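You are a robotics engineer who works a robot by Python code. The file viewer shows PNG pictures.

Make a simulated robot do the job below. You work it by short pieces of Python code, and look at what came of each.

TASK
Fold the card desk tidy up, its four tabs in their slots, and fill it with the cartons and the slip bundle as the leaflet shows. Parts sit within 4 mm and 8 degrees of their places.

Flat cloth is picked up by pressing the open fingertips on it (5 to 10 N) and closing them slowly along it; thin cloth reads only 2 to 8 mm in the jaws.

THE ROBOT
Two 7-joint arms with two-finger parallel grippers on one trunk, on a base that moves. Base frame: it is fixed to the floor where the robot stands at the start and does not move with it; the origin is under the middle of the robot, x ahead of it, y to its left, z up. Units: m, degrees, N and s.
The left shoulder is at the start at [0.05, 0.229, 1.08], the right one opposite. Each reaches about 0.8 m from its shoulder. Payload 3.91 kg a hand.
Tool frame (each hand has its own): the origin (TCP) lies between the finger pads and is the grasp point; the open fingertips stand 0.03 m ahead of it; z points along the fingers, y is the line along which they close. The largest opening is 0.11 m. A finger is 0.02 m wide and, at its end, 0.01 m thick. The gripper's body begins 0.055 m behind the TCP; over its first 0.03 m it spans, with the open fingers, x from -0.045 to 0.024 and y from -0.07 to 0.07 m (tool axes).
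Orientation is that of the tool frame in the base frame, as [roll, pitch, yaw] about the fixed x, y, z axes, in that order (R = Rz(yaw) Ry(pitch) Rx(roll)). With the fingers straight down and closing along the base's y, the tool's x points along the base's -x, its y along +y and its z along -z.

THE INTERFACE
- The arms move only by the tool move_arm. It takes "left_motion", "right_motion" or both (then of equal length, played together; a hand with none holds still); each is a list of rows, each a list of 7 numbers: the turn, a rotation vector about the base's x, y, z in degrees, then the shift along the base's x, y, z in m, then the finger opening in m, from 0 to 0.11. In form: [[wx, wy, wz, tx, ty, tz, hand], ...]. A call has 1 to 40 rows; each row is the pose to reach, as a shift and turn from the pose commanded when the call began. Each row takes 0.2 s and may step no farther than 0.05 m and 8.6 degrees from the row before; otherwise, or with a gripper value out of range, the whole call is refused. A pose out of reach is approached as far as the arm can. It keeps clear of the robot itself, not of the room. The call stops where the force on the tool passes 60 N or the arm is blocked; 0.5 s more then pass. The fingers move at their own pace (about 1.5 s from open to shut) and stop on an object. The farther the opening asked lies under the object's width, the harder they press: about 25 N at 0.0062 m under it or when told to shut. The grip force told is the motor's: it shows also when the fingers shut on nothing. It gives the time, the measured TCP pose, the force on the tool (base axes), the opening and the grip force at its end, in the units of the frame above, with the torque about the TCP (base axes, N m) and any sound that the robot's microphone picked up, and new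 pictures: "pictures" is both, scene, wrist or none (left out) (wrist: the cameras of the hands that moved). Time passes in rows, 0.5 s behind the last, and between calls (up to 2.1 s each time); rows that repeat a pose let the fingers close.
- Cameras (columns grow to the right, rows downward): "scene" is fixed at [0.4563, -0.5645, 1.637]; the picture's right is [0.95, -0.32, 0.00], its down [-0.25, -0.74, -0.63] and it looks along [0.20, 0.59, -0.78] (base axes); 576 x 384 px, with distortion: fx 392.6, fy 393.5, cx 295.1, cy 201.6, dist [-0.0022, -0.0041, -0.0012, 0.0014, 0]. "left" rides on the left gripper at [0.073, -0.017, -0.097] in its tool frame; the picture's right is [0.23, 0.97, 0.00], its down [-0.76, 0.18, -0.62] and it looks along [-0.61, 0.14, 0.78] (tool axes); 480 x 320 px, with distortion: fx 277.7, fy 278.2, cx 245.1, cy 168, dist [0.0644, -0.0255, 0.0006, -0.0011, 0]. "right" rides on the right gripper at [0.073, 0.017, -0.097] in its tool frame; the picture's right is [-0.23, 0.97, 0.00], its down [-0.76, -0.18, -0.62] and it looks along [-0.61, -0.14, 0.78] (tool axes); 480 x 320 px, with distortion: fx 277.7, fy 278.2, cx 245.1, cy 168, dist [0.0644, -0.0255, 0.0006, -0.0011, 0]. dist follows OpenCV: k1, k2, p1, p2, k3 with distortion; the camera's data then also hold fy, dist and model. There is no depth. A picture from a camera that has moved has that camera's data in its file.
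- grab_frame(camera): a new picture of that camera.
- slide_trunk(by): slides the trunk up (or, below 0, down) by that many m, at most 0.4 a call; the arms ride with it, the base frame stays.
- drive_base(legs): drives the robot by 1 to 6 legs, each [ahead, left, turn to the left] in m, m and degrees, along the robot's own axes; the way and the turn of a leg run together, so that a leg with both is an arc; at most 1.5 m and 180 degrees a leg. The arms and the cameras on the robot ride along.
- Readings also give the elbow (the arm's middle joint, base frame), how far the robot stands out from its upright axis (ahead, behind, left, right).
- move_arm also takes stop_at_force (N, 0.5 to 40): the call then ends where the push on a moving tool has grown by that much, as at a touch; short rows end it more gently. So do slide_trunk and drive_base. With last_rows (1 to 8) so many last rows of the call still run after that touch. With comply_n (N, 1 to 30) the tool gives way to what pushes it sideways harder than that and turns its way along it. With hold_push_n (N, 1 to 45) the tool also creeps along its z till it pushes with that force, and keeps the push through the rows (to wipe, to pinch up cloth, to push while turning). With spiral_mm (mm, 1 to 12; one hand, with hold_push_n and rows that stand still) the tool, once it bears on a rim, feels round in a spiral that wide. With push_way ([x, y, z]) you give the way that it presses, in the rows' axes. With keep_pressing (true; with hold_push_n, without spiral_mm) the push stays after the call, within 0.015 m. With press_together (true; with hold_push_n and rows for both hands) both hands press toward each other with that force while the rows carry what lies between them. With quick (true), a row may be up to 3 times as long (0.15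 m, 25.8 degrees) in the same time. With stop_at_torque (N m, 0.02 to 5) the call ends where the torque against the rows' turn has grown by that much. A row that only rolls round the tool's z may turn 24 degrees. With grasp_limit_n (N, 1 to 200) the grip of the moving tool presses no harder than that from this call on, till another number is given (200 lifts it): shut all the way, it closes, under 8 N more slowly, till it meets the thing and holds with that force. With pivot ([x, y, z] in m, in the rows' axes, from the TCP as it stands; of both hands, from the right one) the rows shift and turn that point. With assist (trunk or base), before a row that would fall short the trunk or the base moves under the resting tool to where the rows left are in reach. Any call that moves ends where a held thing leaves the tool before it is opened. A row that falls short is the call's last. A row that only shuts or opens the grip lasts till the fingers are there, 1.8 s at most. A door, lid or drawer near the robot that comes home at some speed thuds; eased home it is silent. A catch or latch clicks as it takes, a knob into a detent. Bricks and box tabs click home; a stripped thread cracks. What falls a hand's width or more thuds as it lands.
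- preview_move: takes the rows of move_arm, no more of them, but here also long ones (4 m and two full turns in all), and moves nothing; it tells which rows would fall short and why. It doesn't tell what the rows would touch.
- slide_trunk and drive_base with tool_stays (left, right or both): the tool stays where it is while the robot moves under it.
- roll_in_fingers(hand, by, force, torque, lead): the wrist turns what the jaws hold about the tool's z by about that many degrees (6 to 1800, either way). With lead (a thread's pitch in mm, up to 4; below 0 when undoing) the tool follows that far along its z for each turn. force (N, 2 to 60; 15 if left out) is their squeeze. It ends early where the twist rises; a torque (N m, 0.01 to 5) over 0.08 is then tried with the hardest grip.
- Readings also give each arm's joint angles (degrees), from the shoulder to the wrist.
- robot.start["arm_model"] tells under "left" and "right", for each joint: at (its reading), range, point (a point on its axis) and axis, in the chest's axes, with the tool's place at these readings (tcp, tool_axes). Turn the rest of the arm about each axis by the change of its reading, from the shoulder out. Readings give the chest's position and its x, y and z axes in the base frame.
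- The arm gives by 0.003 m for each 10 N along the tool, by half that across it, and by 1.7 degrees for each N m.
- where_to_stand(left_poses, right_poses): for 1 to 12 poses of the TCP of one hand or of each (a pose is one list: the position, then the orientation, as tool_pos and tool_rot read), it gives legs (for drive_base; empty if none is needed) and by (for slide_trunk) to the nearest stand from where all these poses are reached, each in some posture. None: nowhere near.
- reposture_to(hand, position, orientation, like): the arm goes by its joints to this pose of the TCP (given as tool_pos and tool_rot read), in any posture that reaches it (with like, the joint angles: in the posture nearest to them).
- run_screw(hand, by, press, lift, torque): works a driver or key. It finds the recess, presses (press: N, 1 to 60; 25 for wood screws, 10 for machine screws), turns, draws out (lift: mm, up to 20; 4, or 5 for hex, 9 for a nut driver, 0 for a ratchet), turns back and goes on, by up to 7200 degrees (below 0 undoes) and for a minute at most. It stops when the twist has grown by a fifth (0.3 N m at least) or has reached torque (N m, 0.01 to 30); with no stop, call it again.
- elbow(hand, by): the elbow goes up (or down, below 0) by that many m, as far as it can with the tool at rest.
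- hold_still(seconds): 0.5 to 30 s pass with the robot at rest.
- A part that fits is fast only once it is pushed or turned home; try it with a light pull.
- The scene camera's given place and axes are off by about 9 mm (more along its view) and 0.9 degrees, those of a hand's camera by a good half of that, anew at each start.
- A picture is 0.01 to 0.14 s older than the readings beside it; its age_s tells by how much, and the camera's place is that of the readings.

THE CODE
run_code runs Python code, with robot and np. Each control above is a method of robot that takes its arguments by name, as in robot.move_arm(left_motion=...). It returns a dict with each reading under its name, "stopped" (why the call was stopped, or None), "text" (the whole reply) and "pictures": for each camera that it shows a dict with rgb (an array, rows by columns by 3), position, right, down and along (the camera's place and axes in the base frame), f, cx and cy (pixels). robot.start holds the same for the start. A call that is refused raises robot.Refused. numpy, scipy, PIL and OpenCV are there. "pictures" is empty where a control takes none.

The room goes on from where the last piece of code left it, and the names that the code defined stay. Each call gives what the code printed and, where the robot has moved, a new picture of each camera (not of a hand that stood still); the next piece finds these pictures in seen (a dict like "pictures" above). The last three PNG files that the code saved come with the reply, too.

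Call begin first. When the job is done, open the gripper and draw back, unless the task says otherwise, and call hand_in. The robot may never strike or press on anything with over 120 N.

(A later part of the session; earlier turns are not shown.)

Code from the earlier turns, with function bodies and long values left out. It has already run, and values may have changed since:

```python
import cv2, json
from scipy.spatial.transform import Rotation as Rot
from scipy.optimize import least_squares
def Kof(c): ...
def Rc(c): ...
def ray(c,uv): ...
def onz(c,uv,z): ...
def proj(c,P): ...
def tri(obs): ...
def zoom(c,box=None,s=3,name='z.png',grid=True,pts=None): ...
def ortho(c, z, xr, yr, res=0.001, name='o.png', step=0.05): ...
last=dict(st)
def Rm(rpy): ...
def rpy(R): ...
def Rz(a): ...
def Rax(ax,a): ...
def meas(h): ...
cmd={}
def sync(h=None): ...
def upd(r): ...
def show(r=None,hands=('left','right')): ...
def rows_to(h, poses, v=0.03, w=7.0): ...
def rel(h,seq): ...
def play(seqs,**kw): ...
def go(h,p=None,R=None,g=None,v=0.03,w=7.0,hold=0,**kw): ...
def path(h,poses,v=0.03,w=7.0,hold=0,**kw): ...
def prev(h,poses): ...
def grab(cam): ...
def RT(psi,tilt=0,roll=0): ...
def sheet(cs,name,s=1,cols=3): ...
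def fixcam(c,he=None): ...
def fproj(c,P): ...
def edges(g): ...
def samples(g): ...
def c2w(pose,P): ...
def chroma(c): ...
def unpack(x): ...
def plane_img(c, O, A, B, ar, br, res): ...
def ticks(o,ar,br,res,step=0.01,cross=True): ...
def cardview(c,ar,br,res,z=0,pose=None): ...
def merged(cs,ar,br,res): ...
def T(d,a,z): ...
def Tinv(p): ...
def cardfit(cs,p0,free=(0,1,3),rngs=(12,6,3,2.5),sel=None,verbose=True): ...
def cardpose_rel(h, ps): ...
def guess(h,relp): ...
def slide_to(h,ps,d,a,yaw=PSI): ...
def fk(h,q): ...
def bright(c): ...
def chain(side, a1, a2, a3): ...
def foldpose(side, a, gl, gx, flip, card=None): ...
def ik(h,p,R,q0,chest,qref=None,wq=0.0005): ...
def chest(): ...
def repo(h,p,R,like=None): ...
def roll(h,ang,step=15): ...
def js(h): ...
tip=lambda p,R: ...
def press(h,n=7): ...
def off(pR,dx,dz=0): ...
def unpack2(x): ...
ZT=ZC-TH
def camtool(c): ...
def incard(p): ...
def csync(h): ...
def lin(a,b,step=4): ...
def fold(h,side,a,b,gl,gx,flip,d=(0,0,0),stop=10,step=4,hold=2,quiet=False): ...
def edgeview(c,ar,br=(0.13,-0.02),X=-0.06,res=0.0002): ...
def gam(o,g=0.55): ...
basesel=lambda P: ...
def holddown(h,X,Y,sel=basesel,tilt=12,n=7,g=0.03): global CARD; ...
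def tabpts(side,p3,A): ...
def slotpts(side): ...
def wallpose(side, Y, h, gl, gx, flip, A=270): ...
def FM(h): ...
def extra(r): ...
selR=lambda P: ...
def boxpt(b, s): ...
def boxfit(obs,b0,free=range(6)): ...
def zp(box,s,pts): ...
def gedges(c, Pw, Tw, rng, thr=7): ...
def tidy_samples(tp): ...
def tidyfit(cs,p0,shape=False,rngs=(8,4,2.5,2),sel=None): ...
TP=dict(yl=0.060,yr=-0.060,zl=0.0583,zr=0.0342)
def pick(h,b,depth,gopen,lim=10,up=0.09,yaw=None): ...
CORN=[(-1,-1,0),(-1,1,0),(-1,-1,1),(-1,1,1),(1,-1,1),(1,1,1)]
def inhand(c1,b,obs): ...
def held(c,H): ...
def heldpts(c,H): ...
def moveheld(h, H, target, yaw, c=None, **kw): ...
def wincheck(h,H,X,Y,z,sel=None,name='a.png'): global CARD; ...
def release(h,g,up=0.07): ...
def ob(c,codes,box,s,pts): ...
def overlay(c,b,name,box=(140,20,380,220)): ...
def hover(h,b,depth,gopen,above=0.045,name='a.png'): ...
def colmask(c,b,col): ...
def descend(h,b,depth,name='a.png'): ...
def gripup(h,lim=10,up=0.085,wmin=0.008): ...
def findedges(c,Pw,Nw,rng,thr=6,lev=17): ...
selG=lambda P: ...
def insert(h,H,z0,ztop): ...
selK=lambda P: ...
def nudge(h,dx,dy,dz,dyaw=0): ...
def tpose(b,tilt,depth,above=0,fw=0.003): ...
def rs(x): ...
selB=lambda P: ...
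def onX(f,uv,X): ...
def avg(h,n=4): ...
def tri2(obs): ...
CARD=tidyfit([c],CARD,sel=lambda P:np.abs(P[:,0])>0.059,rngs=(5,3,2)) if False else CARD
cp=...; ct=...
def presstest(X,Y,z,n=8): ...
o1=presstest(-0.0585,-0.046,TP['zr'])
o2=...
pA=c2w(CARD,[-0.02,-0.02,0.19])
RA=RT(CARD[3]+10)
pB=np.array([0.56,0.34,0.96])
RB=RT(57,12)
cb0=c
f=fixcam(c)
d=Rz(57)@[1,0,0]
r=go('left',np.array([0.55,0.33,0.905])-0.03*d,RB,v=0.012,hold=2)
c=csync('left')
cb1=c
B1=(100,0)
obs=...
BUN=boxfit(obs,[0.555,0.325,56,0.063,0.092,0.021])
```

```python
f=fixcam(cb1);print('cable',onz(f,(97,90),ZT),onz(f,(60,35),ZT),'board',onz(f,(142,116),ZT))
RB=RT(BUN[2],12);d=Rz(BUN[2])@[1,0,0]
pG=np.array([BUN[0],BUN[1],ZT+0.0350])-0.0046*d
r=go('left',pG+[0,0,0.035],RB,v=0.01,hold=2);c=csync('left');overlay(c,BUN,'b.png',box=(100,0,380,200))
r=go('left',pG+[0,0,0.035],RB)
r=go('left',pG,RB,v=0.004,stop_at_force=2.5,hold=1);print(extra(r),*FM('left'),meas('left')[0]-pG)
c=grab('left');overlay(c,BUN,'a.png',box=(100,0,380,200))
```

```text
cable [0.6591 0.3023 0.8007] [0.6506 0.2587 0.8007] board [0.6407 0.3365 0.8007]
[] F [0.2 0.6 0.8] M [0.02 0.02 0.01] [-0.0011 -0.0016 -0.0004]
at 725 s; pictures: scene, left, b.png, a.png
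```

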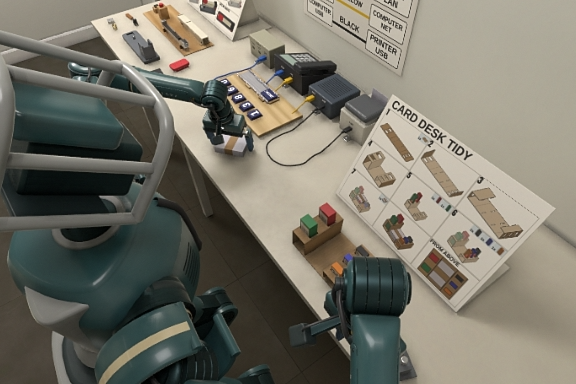

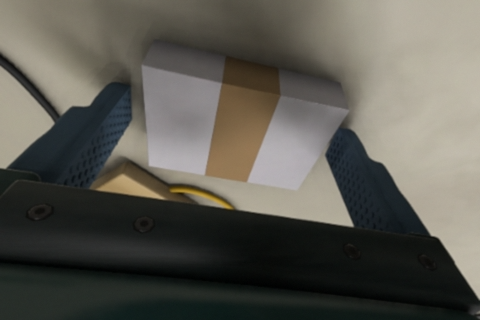

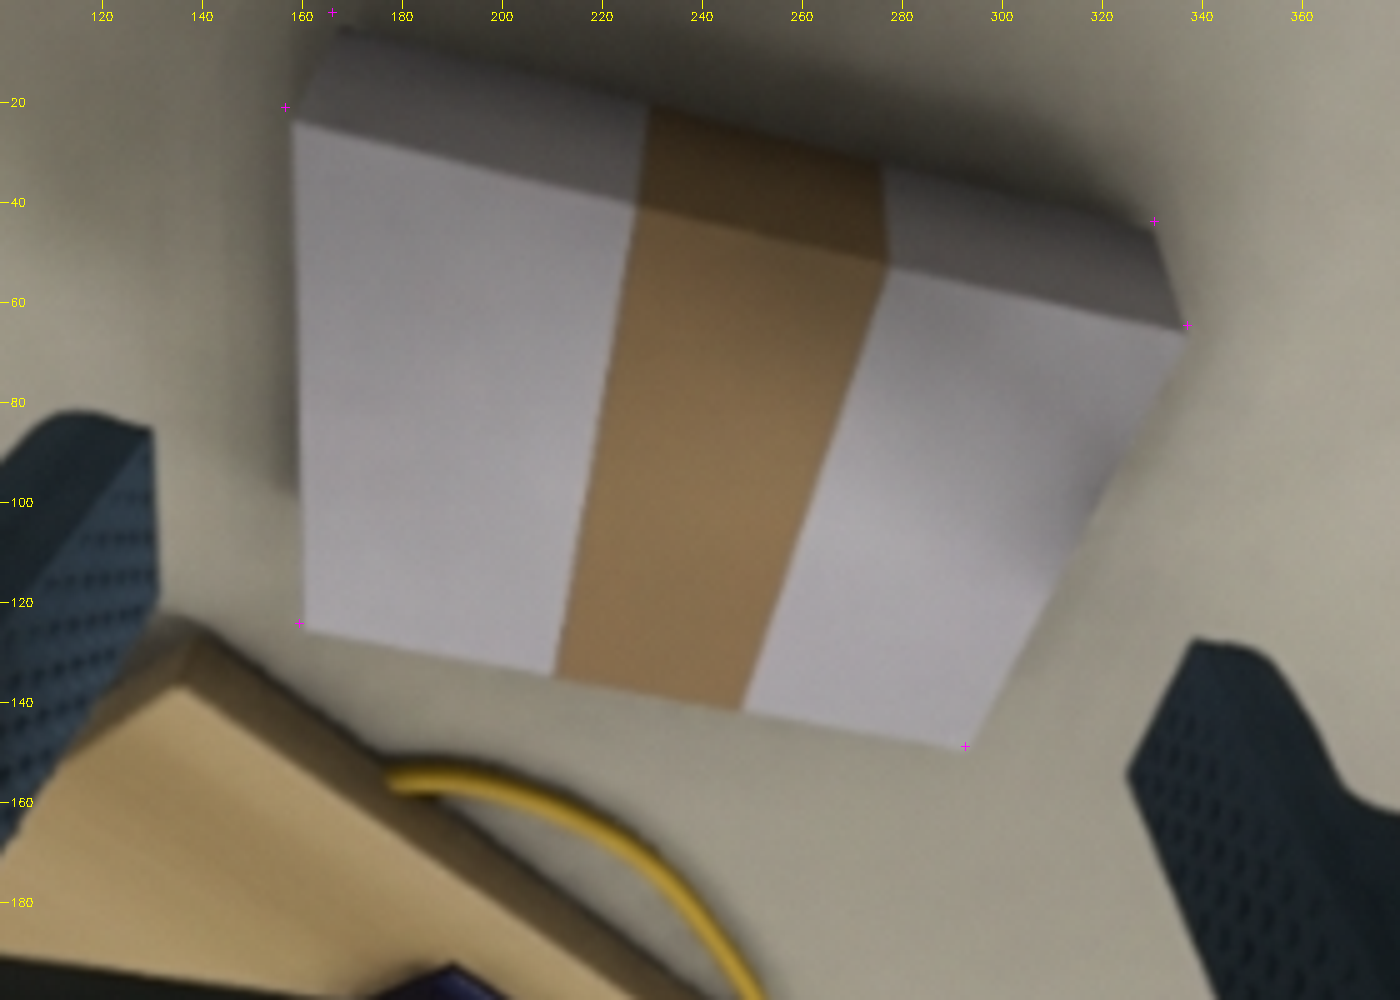

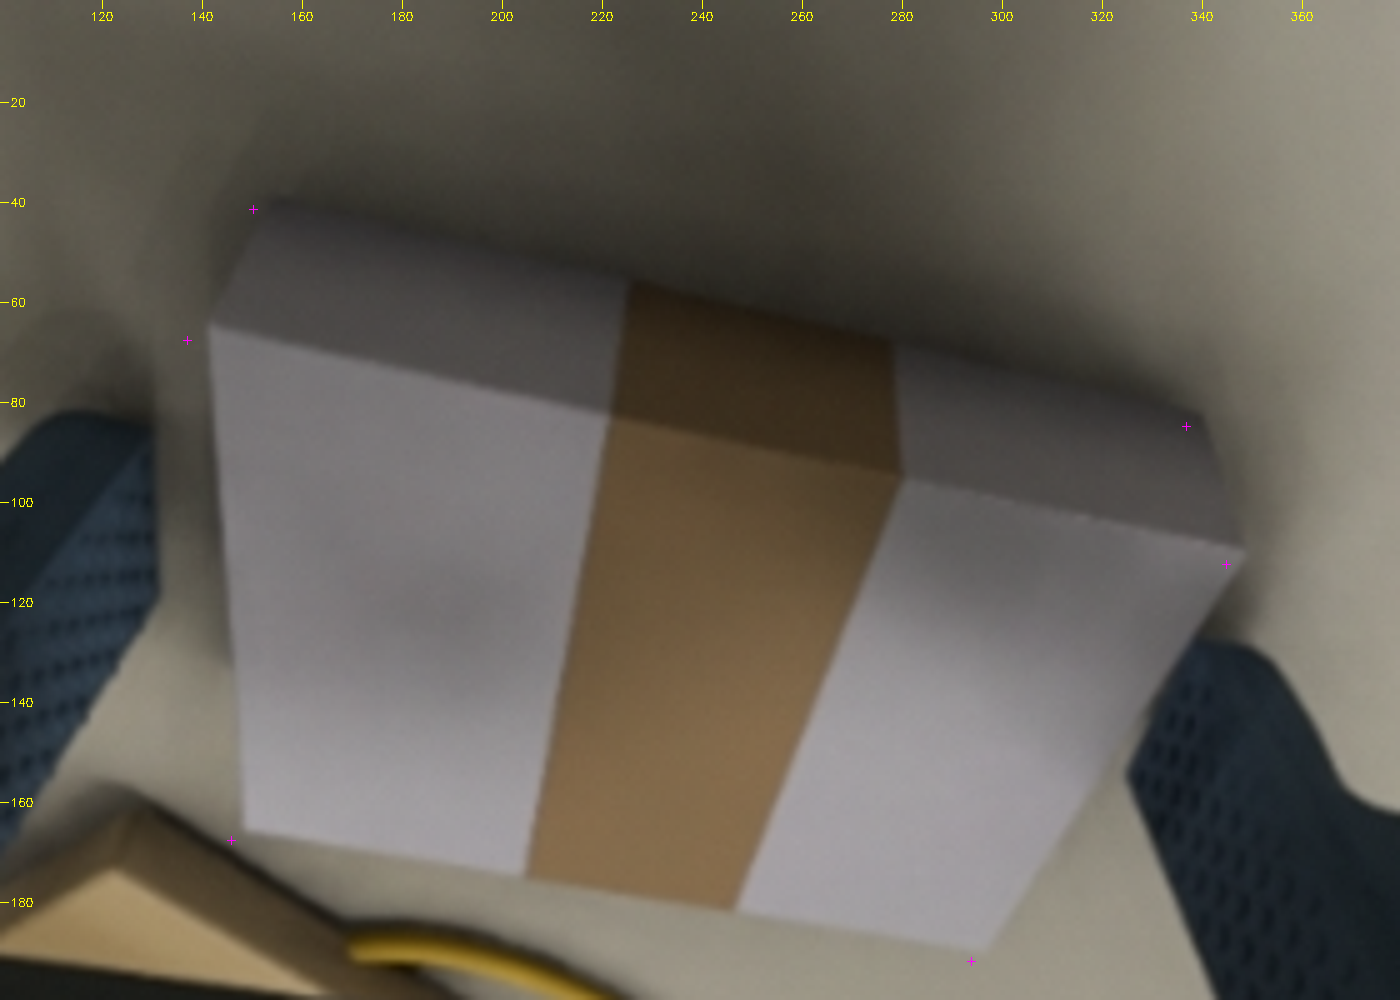

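```python
b2=boxfit(ob(c,CORN[1:],B1,5,[(1203,411),(208,324),(1246,553),(243,829),(985,952)]),BUN,free=(0,1,2))
tp,tR=camtool(c);off=Rz(-b2[2])@(np.array([b2[0],b2[1],ZT])-tp);print('bundle from TCP',off)
dl=Rz(b2[2])@[off[0]-0.0046,off[1],0];print(dl)
if np.linalg.norm(dl)<0.005:
    p,R=cmd['left'];r=go('left',p+dl,Rz(b2[2]-BUN[2])@R,v=0.002,hold=1)
    p,R=cmd['left']
    r=go('left',g=0.0,hold=5,grasp_limit_n=14);show(hands=['left']);c1=grab('left')
    if last['left_gripper_width']>0.08:
        r=go('left',p+[0,0,0.012],R,v=0.003,hold=3);show(hands=['left']);c2=grab('left')
        zoom(gam(c1['rgb'],0.8),(100,0,380,200),s=5,name='a.png');zoom(gam(c2['rgb'],0.8),(100,0,380,200),s=5,name='b.png')
```

```text
box [ 0.551   0.324  55.6249  0.0651  0.091   0.0215] rms 0.59
bundle from TCP [ 0.0049  0.0005 -0.0349]
[-0.0002  0.0005  0.    ]
left [0.5502 0.3194 0.8358] [-179.8   12.  -124.2] F [-0.4, -0.9, -1.6] M [0.0, 0.01, -0.01] w 0.0906 g 11.9
  t 727.7 stopped None ["left joints allow a turn about the tool's z of: [70.0, -270.0]"]
left [0.5489 0.3201 0.8475] [-179.8   11.9 -124.2] F [-0.4, 0.5, -0.7] M [-0.01, 0.03, 0.0] w 0.0906 g 12.2
  t 729.2 stopped None ["left joints allow a turn about the tool's z of: [70.0, -270.0]"]
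at 729 s; pictures: scene, left, a.png, b.png
```

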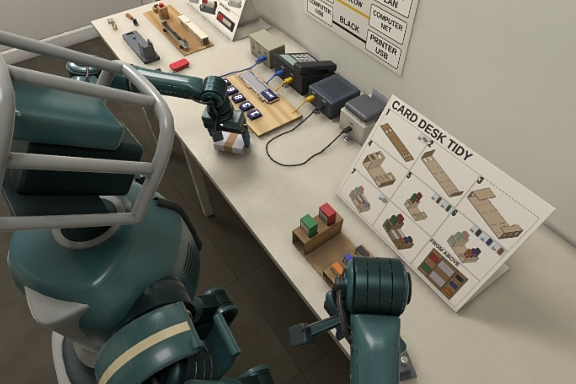

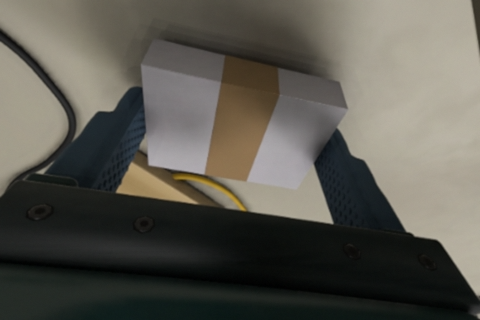

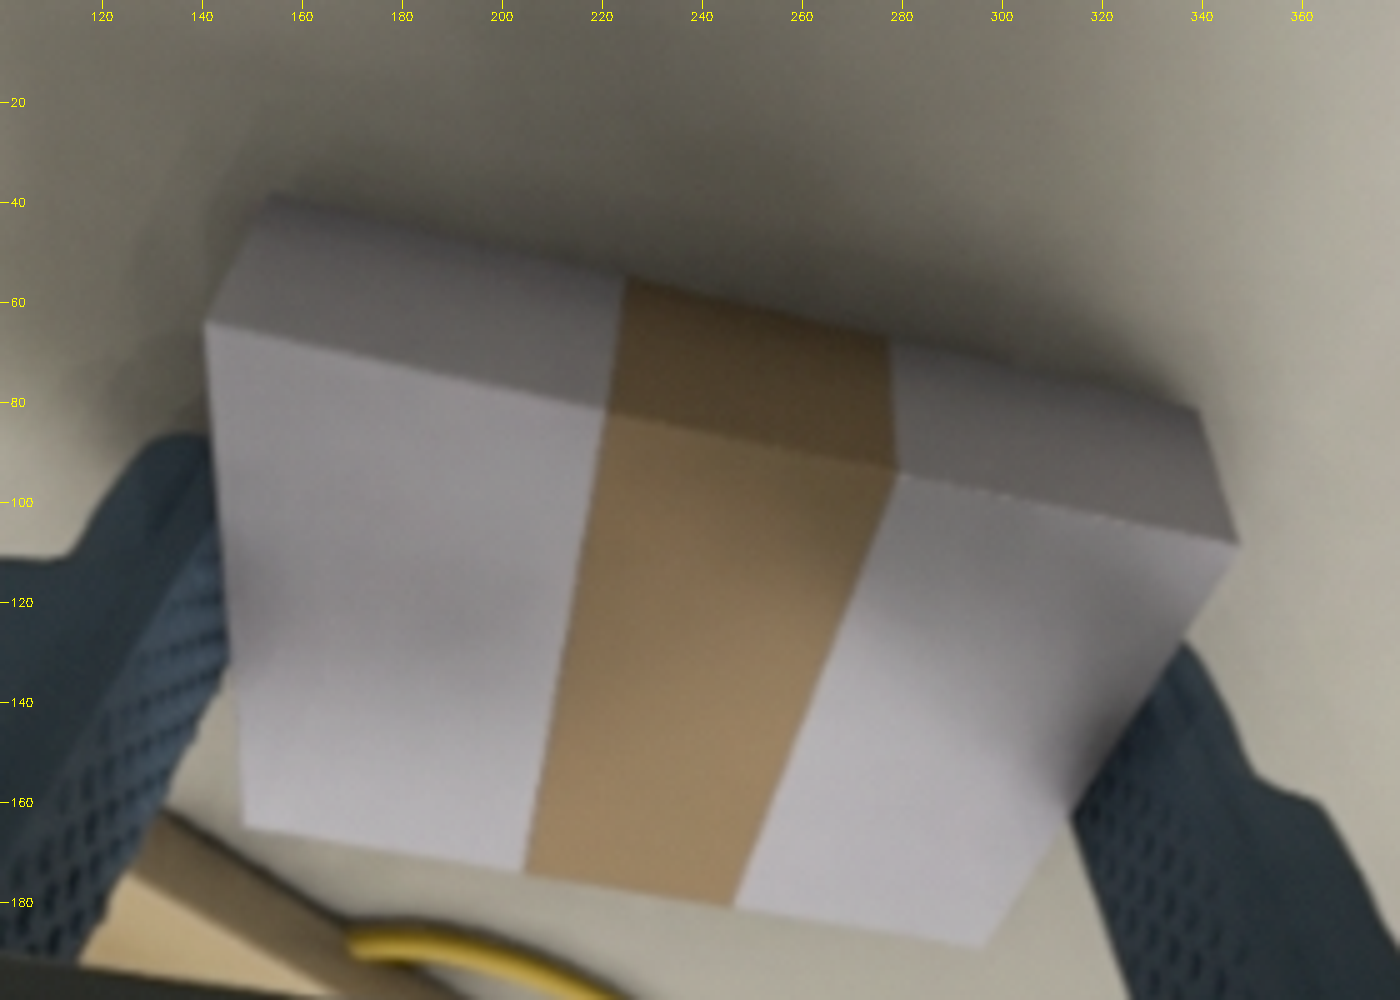

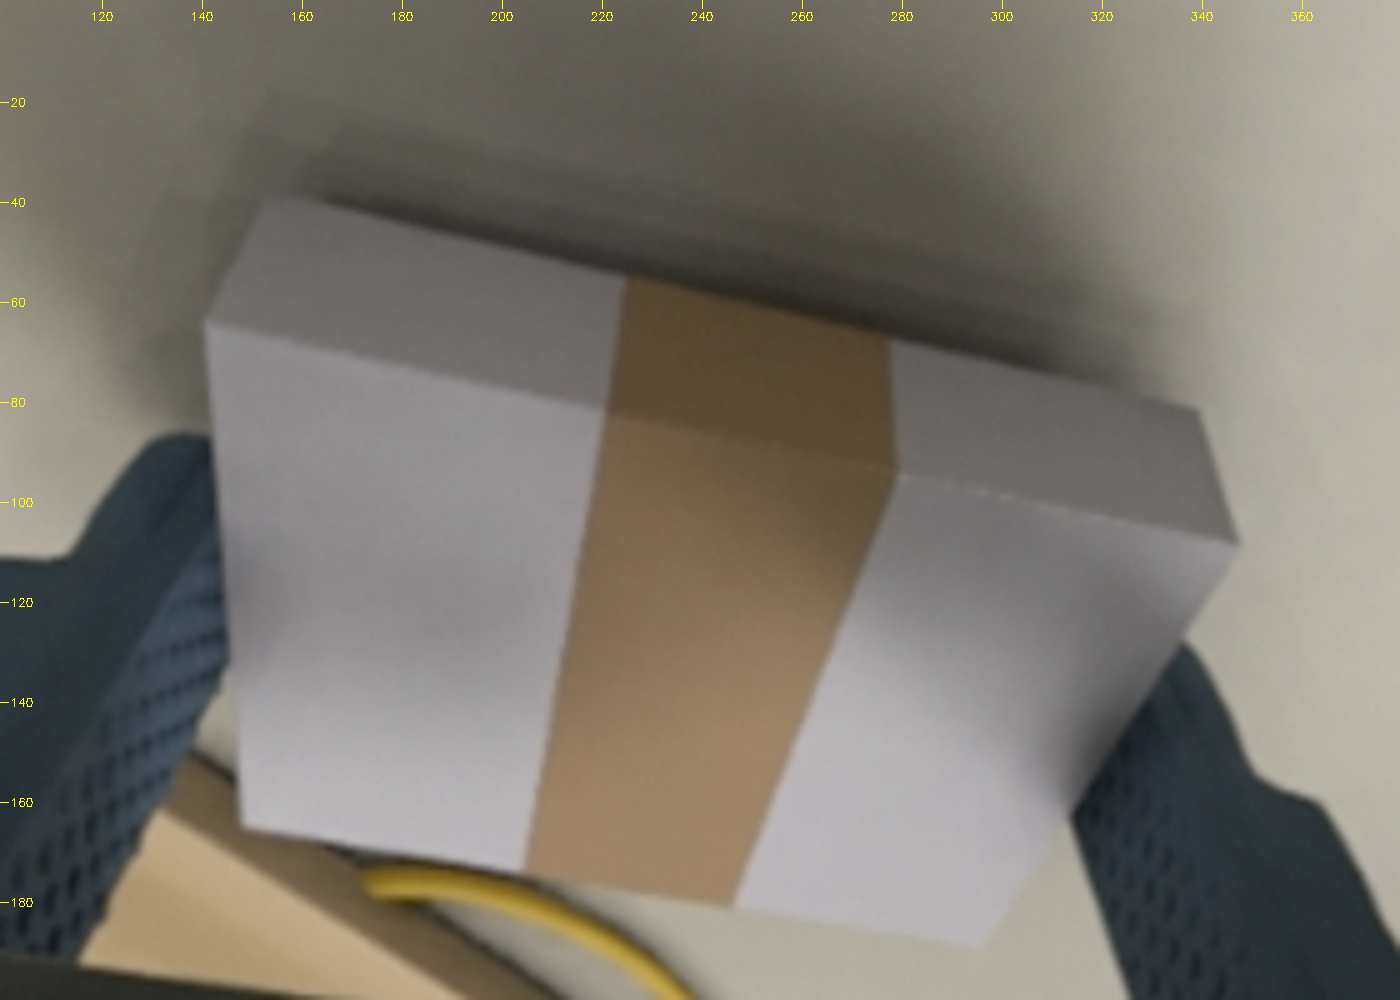

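```python
pts=zp(B1,5,[(268,194),(1198,408),(205,322),(1240,545),(243,826),(983,949)])
b3=boxfit([(c1,k,uv) for k,uv in zip(CORN,pts)],b2,free=(0,1,2,3,5))
H=inhand(c1,b3,list(zip(CORN,pts)))
p,R=cmd['left'];r=go('left',p+[0,0,0.135],R,v=0.02,hold=1);print(extra(r))
c=grab('left');print('bottom',incard(held(c,H)[0]))
r=moveheld('left',H,c2w(CARD,[0,0,0.14]),CARD[3]+90,c=c,v=0.02,w=3,hold=2);print(extra(r));show(hands=['left']);print(last['left_joint angles'])
c=grab('left');print('bottom',incard(held(c,H)[0]));zoom(gam(c['rgb'],0.8),(40,0,440,220),s=3,name='a.png',pts=np.vstack([fproj(fixcam(c),c2w(CARD,tidy_samples(TP)[0])),fproj(fixcam(c),heldpts(c,H))]))
```

```text
box [ 0.5527  0.3238 55.9008  0.0651  0.091   0.0206] rms 0.49
box [ 0.5527  0.3238 55.9008  0.0651  0.091   0.0206] rms 0.49
[]
bottom [-0.0066  0.4747  0.1455]
[]
left [ 0.6973 -0.1338  0.9788] [-179.8   12.1  -73.7] F [-0.5, -0.3, -1.0] M [-0.04, 0.01, 0.02] w 0.0906 g 12.1
  t 736.6 stopped None ["left joints allow a turn about the tool's z of: [160.0, -190.0]"]
[104.6, -5.5, -94.6, 68.8, -77.0, 101.5, -12.1]
bottom [-0.0007 -0.001   0.1402]
at 737 s; pictures: scene, left, a.png
```

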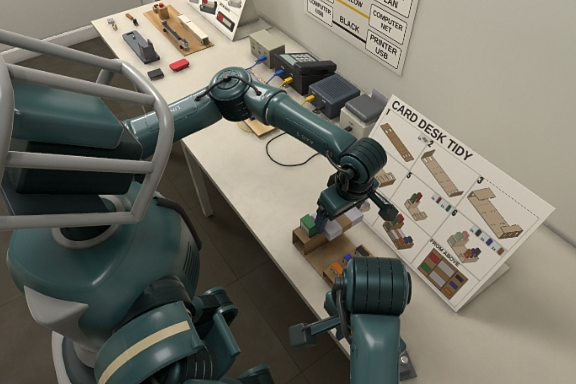

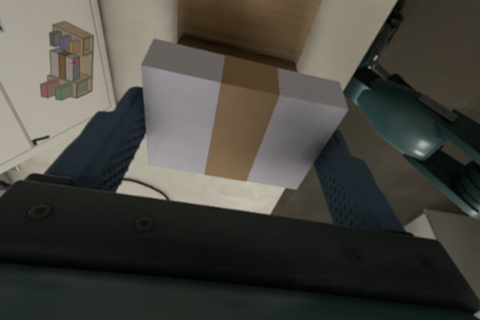

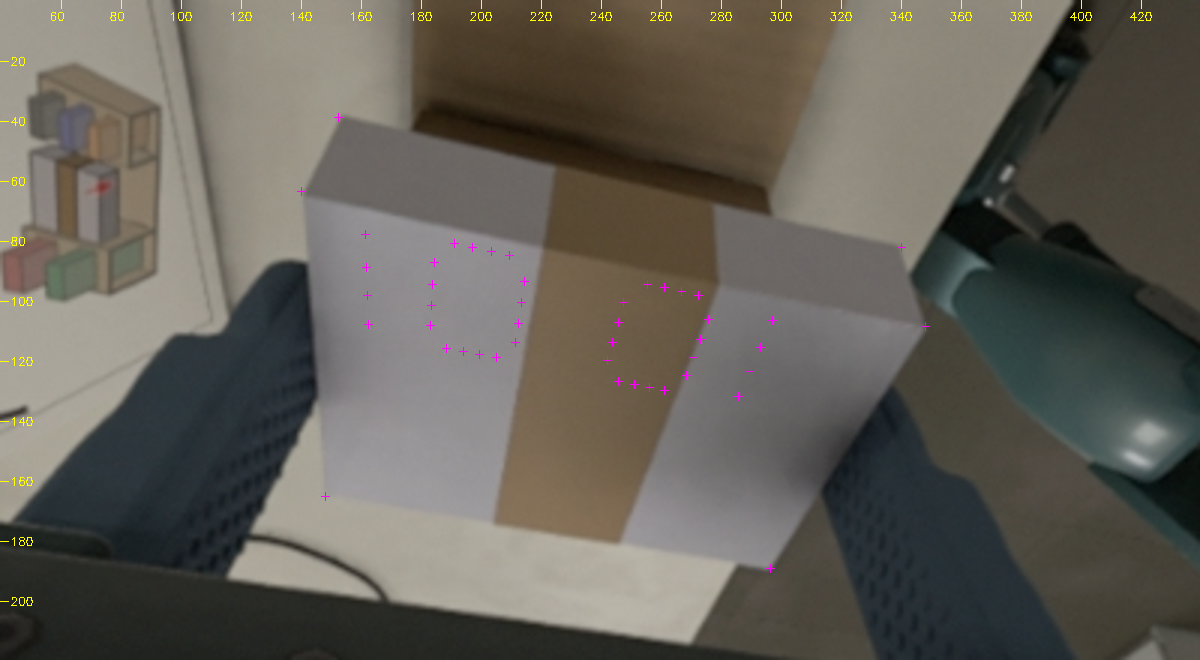

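```python
r=moveheld('left',H,c2w(CARD,[0,0,0.066]),CARD[3]+90,c=c,v=0.005,stop_at_force=2.5,hold=2);print(extra(r))
def outline():
    P=[]
    for X in np.linspace(-0.06,0.06,9):
        P+=[(X,0.0363,0.0583),(X,-0.0363,0.0342),(X,0.0363,0)]
    for Y in np.linspace(-0.036,0.036,7): P+=[(0.06,Y,0),(-0.06,Y,0)]
    return np.array(P)
def look(name='a.png',h='left',box=(40,0,440,220),s=3,hh=True):
    c=grab(h);f=fixcam(c);pts=fproj(f,c2w(CARD,outline()))
    if hh: pts=np.vstack([pts,fproj(f,heldpts(c,H))]);p,R=held(c,H);print('bottom',incard(p),np.degrees(Rot.from_matrix(Rz(-CARD[3]-90)@R).as_rotvec()).round(2))
    zoom(gam(c['rgb'],0.8),box,s=s,name=name,pts=pts);return c
c=look(s=4,box=(70,0,420,220))
```

```text
[]
bottom [0.001  0.0003 0.065 ] [ 0.01 -0.09 -0.35]
at 740 s; pictures: scene, left, a.png
```

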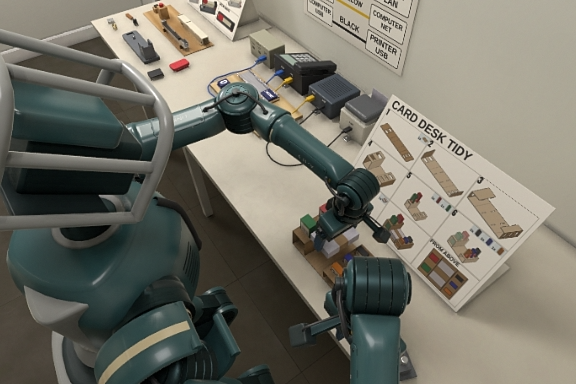

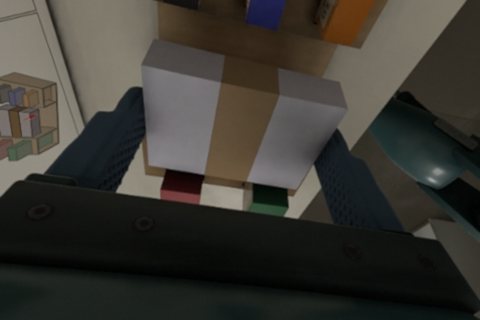

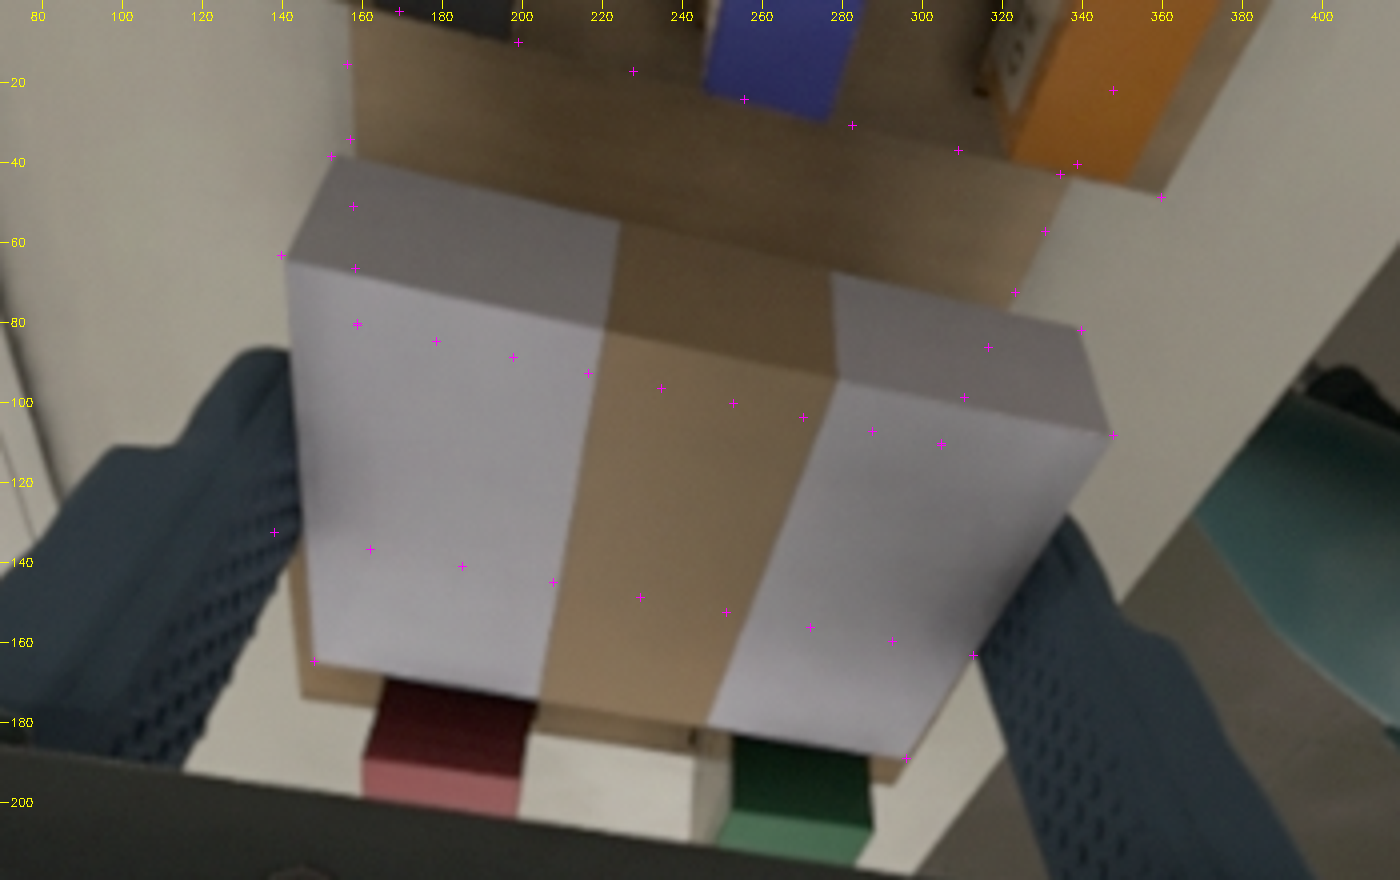

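```python
r=nudge('left',-0.001,-0.0002,0,0.3)
p,R=cmd['left'];r=go('left',p-[0,0,0.057],v=0.002,stop_at_force=2,hold=2);print(extra(r),*FM('left'))
c=look(s=4,box=(70,0,420,220))
```

```text
[] F [ 0.3  0.4 -1.3] M [-0.    0.02 -0.01]
bottom [ 0.0002 -0.      0.0086] [-0.06 -0.12  0.26]
at 748 s; pictures: scene, left, a.png
```

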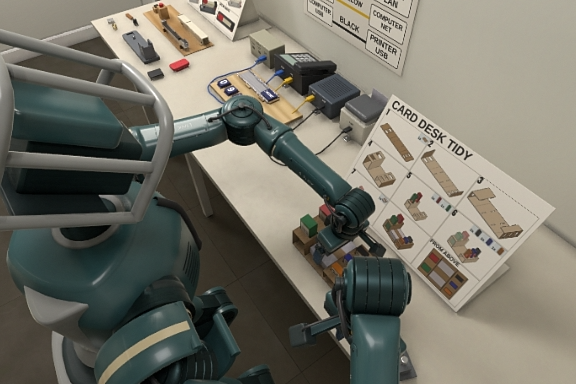

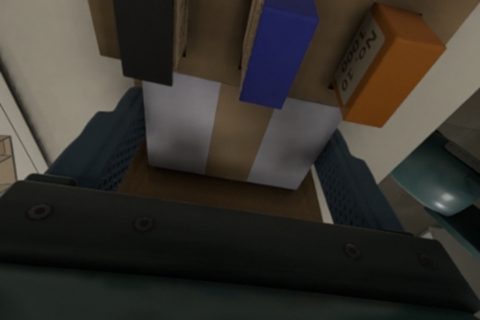

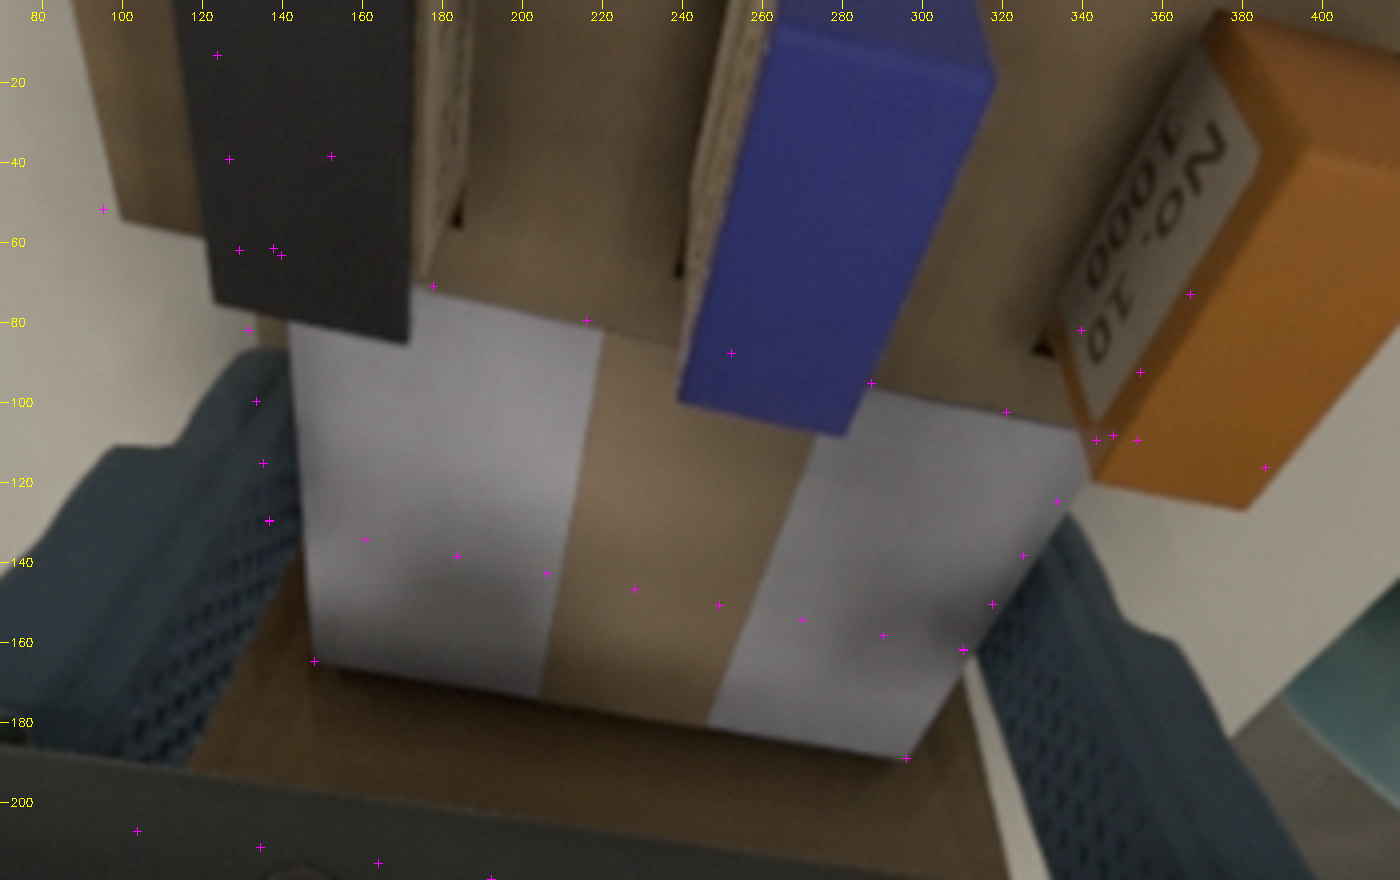

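```python
r=nudge('left',-0.001,0.0002,0,0)
p,R=cmd['left'];r=go('left',p-[0,0,0.014],v=0.001,stop_at_force=2.5);print(extra(r),*FM('left'))
c=look(s=4,box=(70,0,420,220));e=incard(held(c,H)[0])
if r['stopped'] and abs(e[2])<0.003:
    r=go('left',g=0.11,hold=4);print(extra(r));p,R=cmd['left']
    r=go('left',p+[0,0,0.04],v=0.005,stop_at_force=2.5);print(extra(r));r=go('left',p+[0,0,0.12],v=0.015,hold=1);print(extra(r))
    c=look('b.png',s=4,box=(70,0,420,220),hh=False)
```

```text
["stopped in row 10 (left hand): the force on the tool changed by as much as was asked; the commanded pose now lies on the row's line, as far along as the tool got"] F [-0.1 -0.4  1.3] M [-0.08 -0.06  0.  ]
bottom [-0.001   0.0006  0.0013] [-0.01 -0.1   0.3 ]
[]
[]
[]
at 756 s; pictures: scene, left, a.png, b.png
```

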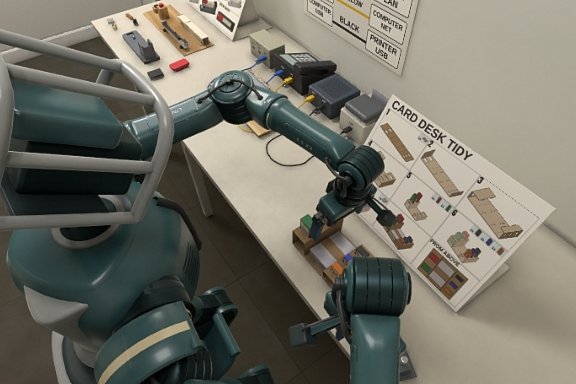

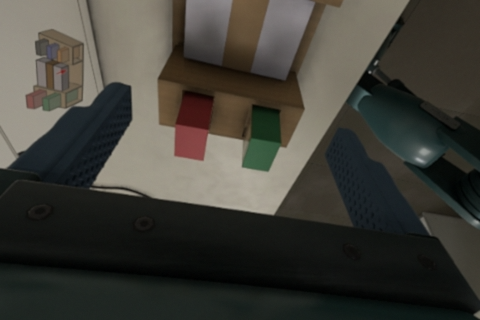

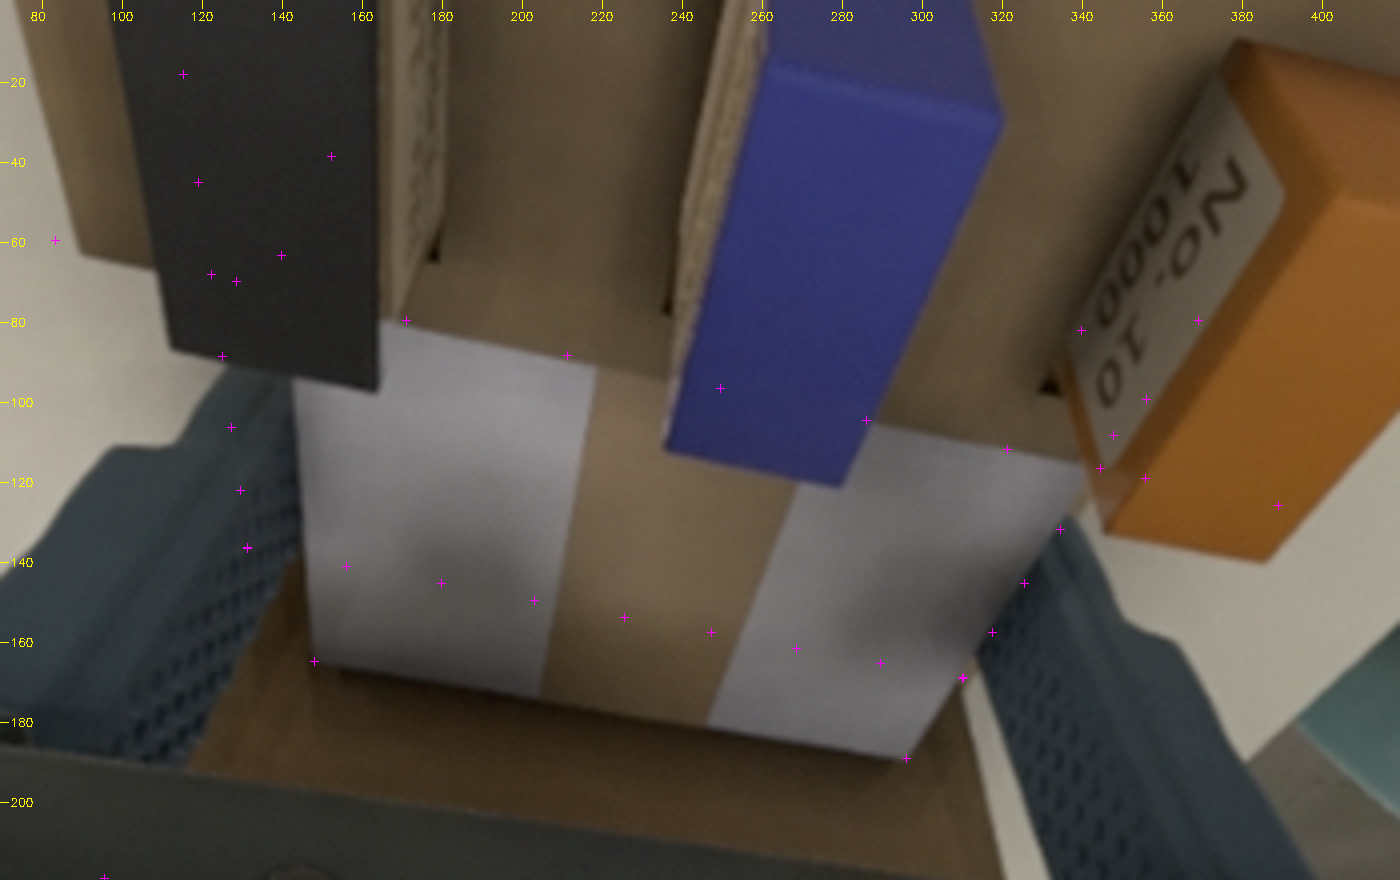

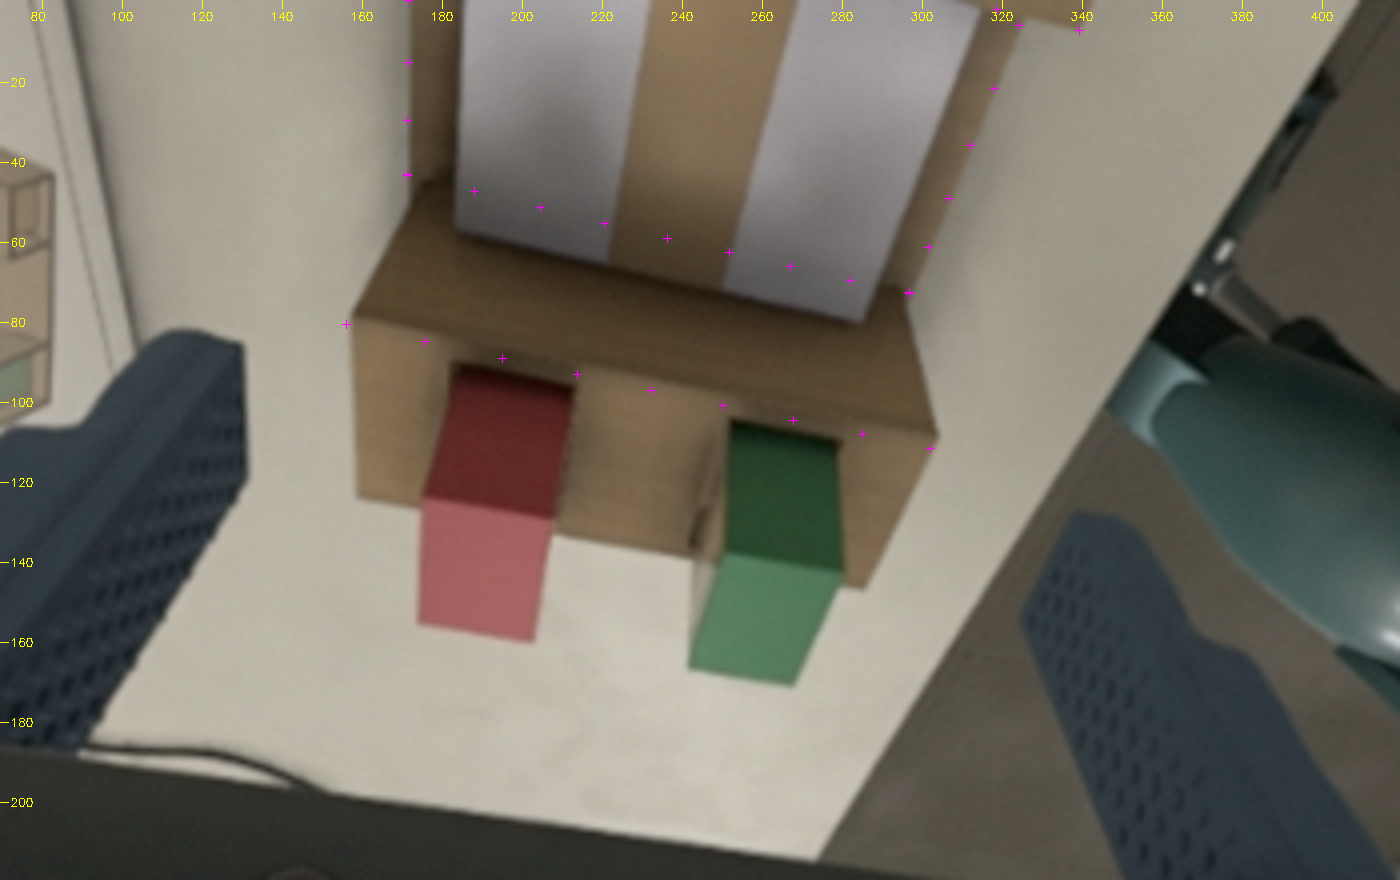

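```python
R=RT(CARD[3]+90,-20);p=c2w(CARD,[0,0.022,0.19])
print(prev('left',[(p,R)]))
r=go('left',p,R,v=0.012,w=4,hold=2);print(extra(r))
cT=avg('left');zoom(gam(cT['rgb'],0.75),(120,0,380,220),s=5,name='a.png',grid=True)
```

```text
every row is in reach
[]
at 758 s; pictures: scene, left, a.png
```

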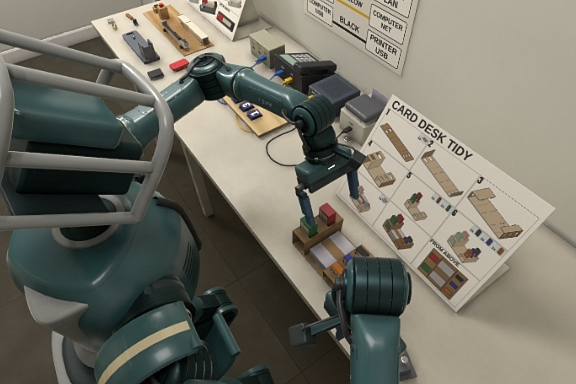

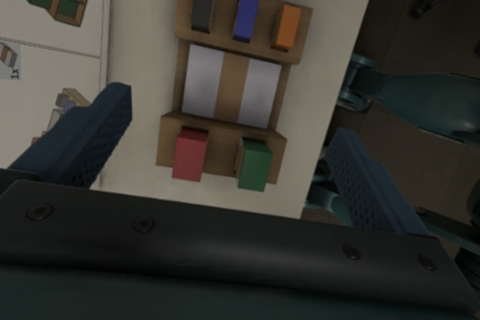

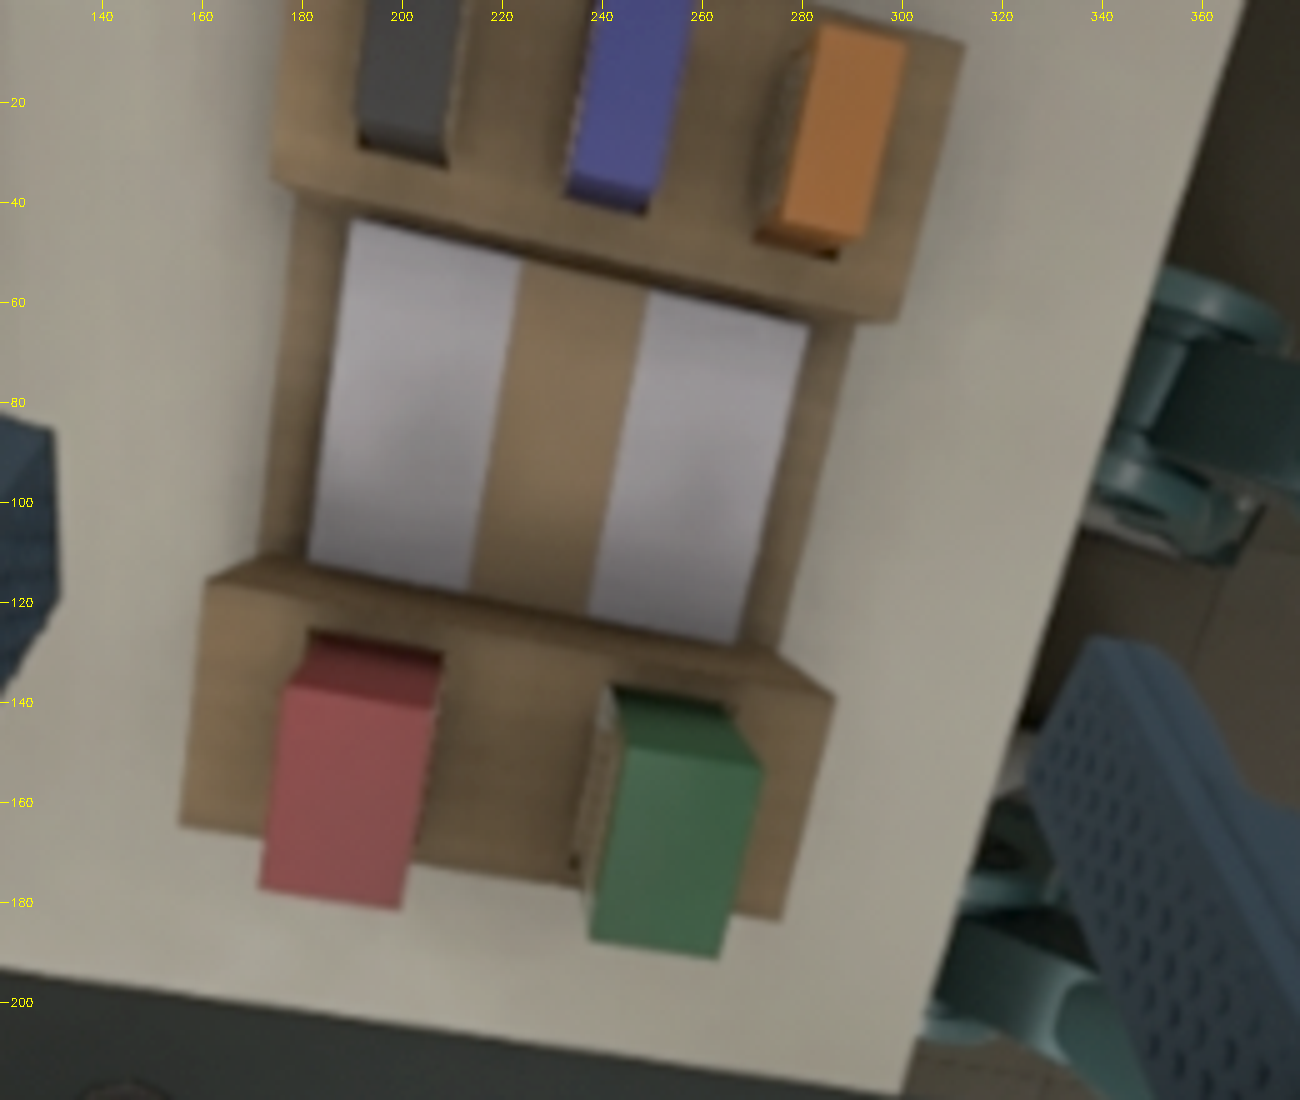

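```python
f=fixcam(cT);BB=(120,0)
def P(pts,z): return np.array([incard(onz(f,uv,CARD[2]+z))[:2] for uv in zp(BB,5,pts)])
low=P([(271,178),(897,321),(965,45)],0.0342);tall=P([(205,579),(835,696),(179,826),(781,921)],0.0575)
print('low top',low.round(4).tolist());print('tall top',tall.round(4).tolist())
base=P([(296,197),(853,327),(258,556),(778,650)],0.0);print('base edges',base.round(4).tolist())
x0=np.mean([low[:2,0].mean(),tall[:,0].mean(),base[:,0].mean()]);y0=(low[:2,1].mean()+tall[:2,1].mean())/2
print('card centre',x0,y0,'yaw',np.degrees(np.arctan2(*(low[0]-low[1])[::-1])),np.degrees(np.arctan2(*(tall[0]-tall[1])[::-1])))
for nm,pts,z in [('bundle',[(353,217),(810,325),(306,561),(737,645)],0.021),('red',[(286,684),(437,712),(259,888),(402,910)],0.094),('green',[(622,747),(762,772),(588,940),(720,960)],0.094),('orange',[(820,22),(907,44),(776,219),(862,240)],0.0542)]:
    q=P(pts,z);m=q.mean(0)-[x0,y0];d=(q[0]-q[1])+(q[2]-q[3])
    print(nm,'centre',m.round(4),'size',np.linalg.norm(q[0]-q[1]).round(4),np.linalg.norm(q[0]-q[2]).round(4),'angle',np.degrees(np.arctan2(d[1],d[0])).round(1))
for nm,pts in [('black',[(360,128),(447,147)]),('blue',[(570,170),(652,189)])]:
    q=P(pts,0.0542);print(nm,'inner top edge mid',(q.mean(0)-[x0,y0]).round(4))
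```

```text
low top [[0.0587, -0.0337], [-0.0602, -0.0351], [-0.0597, -0.082]]
tall top [[0.0585, 0.0354], [-0.0607, 0.0343], [0.058, 0.0829], [-0.0617, 0.0817]]
base edges [[0.059, -0.0341], [-0.0598, -0.0348], [0.0581, 0.0385], [-0.0608, 0.0364]]
card centre -0.0010408591504126614 0.00022996228518884498 yaw 0.667598421235874 0.5581359098273637
bundle centre [0.0004 0.0009] size 0.0915 0.0659 angle 0.2
red centre [0.0268 0.0603] size 0.0242 0.0353 angle 0.2
green centre [-0.0289  0.0602] size 0.0242 0.035 angle 0.5
orange centre [-0.0363 -0.0601] size 0.0153 0.0301 angle 0.3
black inner top edge mid [ 0.0359 -0.0433]
blue inner top edge mid [ 0.0008 -0.0448]
at 758 s; pictures: none, as the robot has not moved
```

```python
def camshift(a,b,pts,z):
    ga=cv2.cvtColor(a['rgb'],cv2.COLOR_RGB2GRAY);gb=cv2.cvtColor(b['rgb'],cv2.COLOR_RGB2GRAY)
    gb=np.clip(gb*(ga.mean()/gb.mean()),0,255).astype(np.uint8)
    p0=np.float32(pts).reshape(-1,1,2);p1,st,er=cv2.calcOpticalFlowPyrLK(ga,gb,p0,None,winSize=(15,15),maxLevel=2)
    fa=fixcam(a);W=np.array([onz(fa,uv,CARD[2]+zz) for uv,zz in zip(pts,z)])
    s=least_squares(lambda t:(fproj(fa,W-t)-p1[:,0]).ravel(),np.zeros(3),x_scale=1e-3)
    print((p1-p0)[:,0].round(2).tolist());print('camera shift mm',(Rz(-CARD[3])@s.x*1000).round(2),'res',np.abs(s.fun).max().round(2))
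print('low front');camshift(o1[0],o1[1],[(181,83),(355,124),(173,108)],[0,0,0.034])
print('low rear');camshift(o2[0],o2[1],[(360,121),(174,112),(184,107),(270,36),(191,15)],[0,0.034,0.054,0.054,0.054])
print('tall');camshift(ct,cp,[(123,133),(106,158),(346,22),(315,149),(339,100)],[0,0.034,0.057,0.094,0.094])
a=np.hstack([gam(x['rgb'],0.7)[80:125,225:285] for x in o1]);zoom(a,s=10,name='a.png',grid=False)
```

```text
low front
[[-1.649999976158142, 0.47999998927116394], [-0.4699999988079071, 0.7799999713897705], [-0.7799999713897705, 1.309999942779541]]
camera shift mm [-0.27  0.49 -0.85] res 0.59
low rear
[[0.1899999976158142, 0.3799999952316284], [-0.09000000357627869, 0.029999999329447746], [-0.23999999463558197, 0.029999999329447746], [-0.15000000596046448, 0.12999999523162842], [-0.25, -0.019999999552965164]]
camera shift mm [ 0.04  0.05 -0.26] res 0.25
tall
[[1.590000033378601, 1.0199999809265137], [1.4299999475479126, 1.2699999809265137], [1.0700000524520874, 0.5199999809265137], [1.8700000047683716, 2.140000104904175], [2.1600000858306885, 1.7899999618530273]]
camera shift mm [-0.33 -0.88 -0.44] res 0.99
at 758 s; pictures: a.png
```

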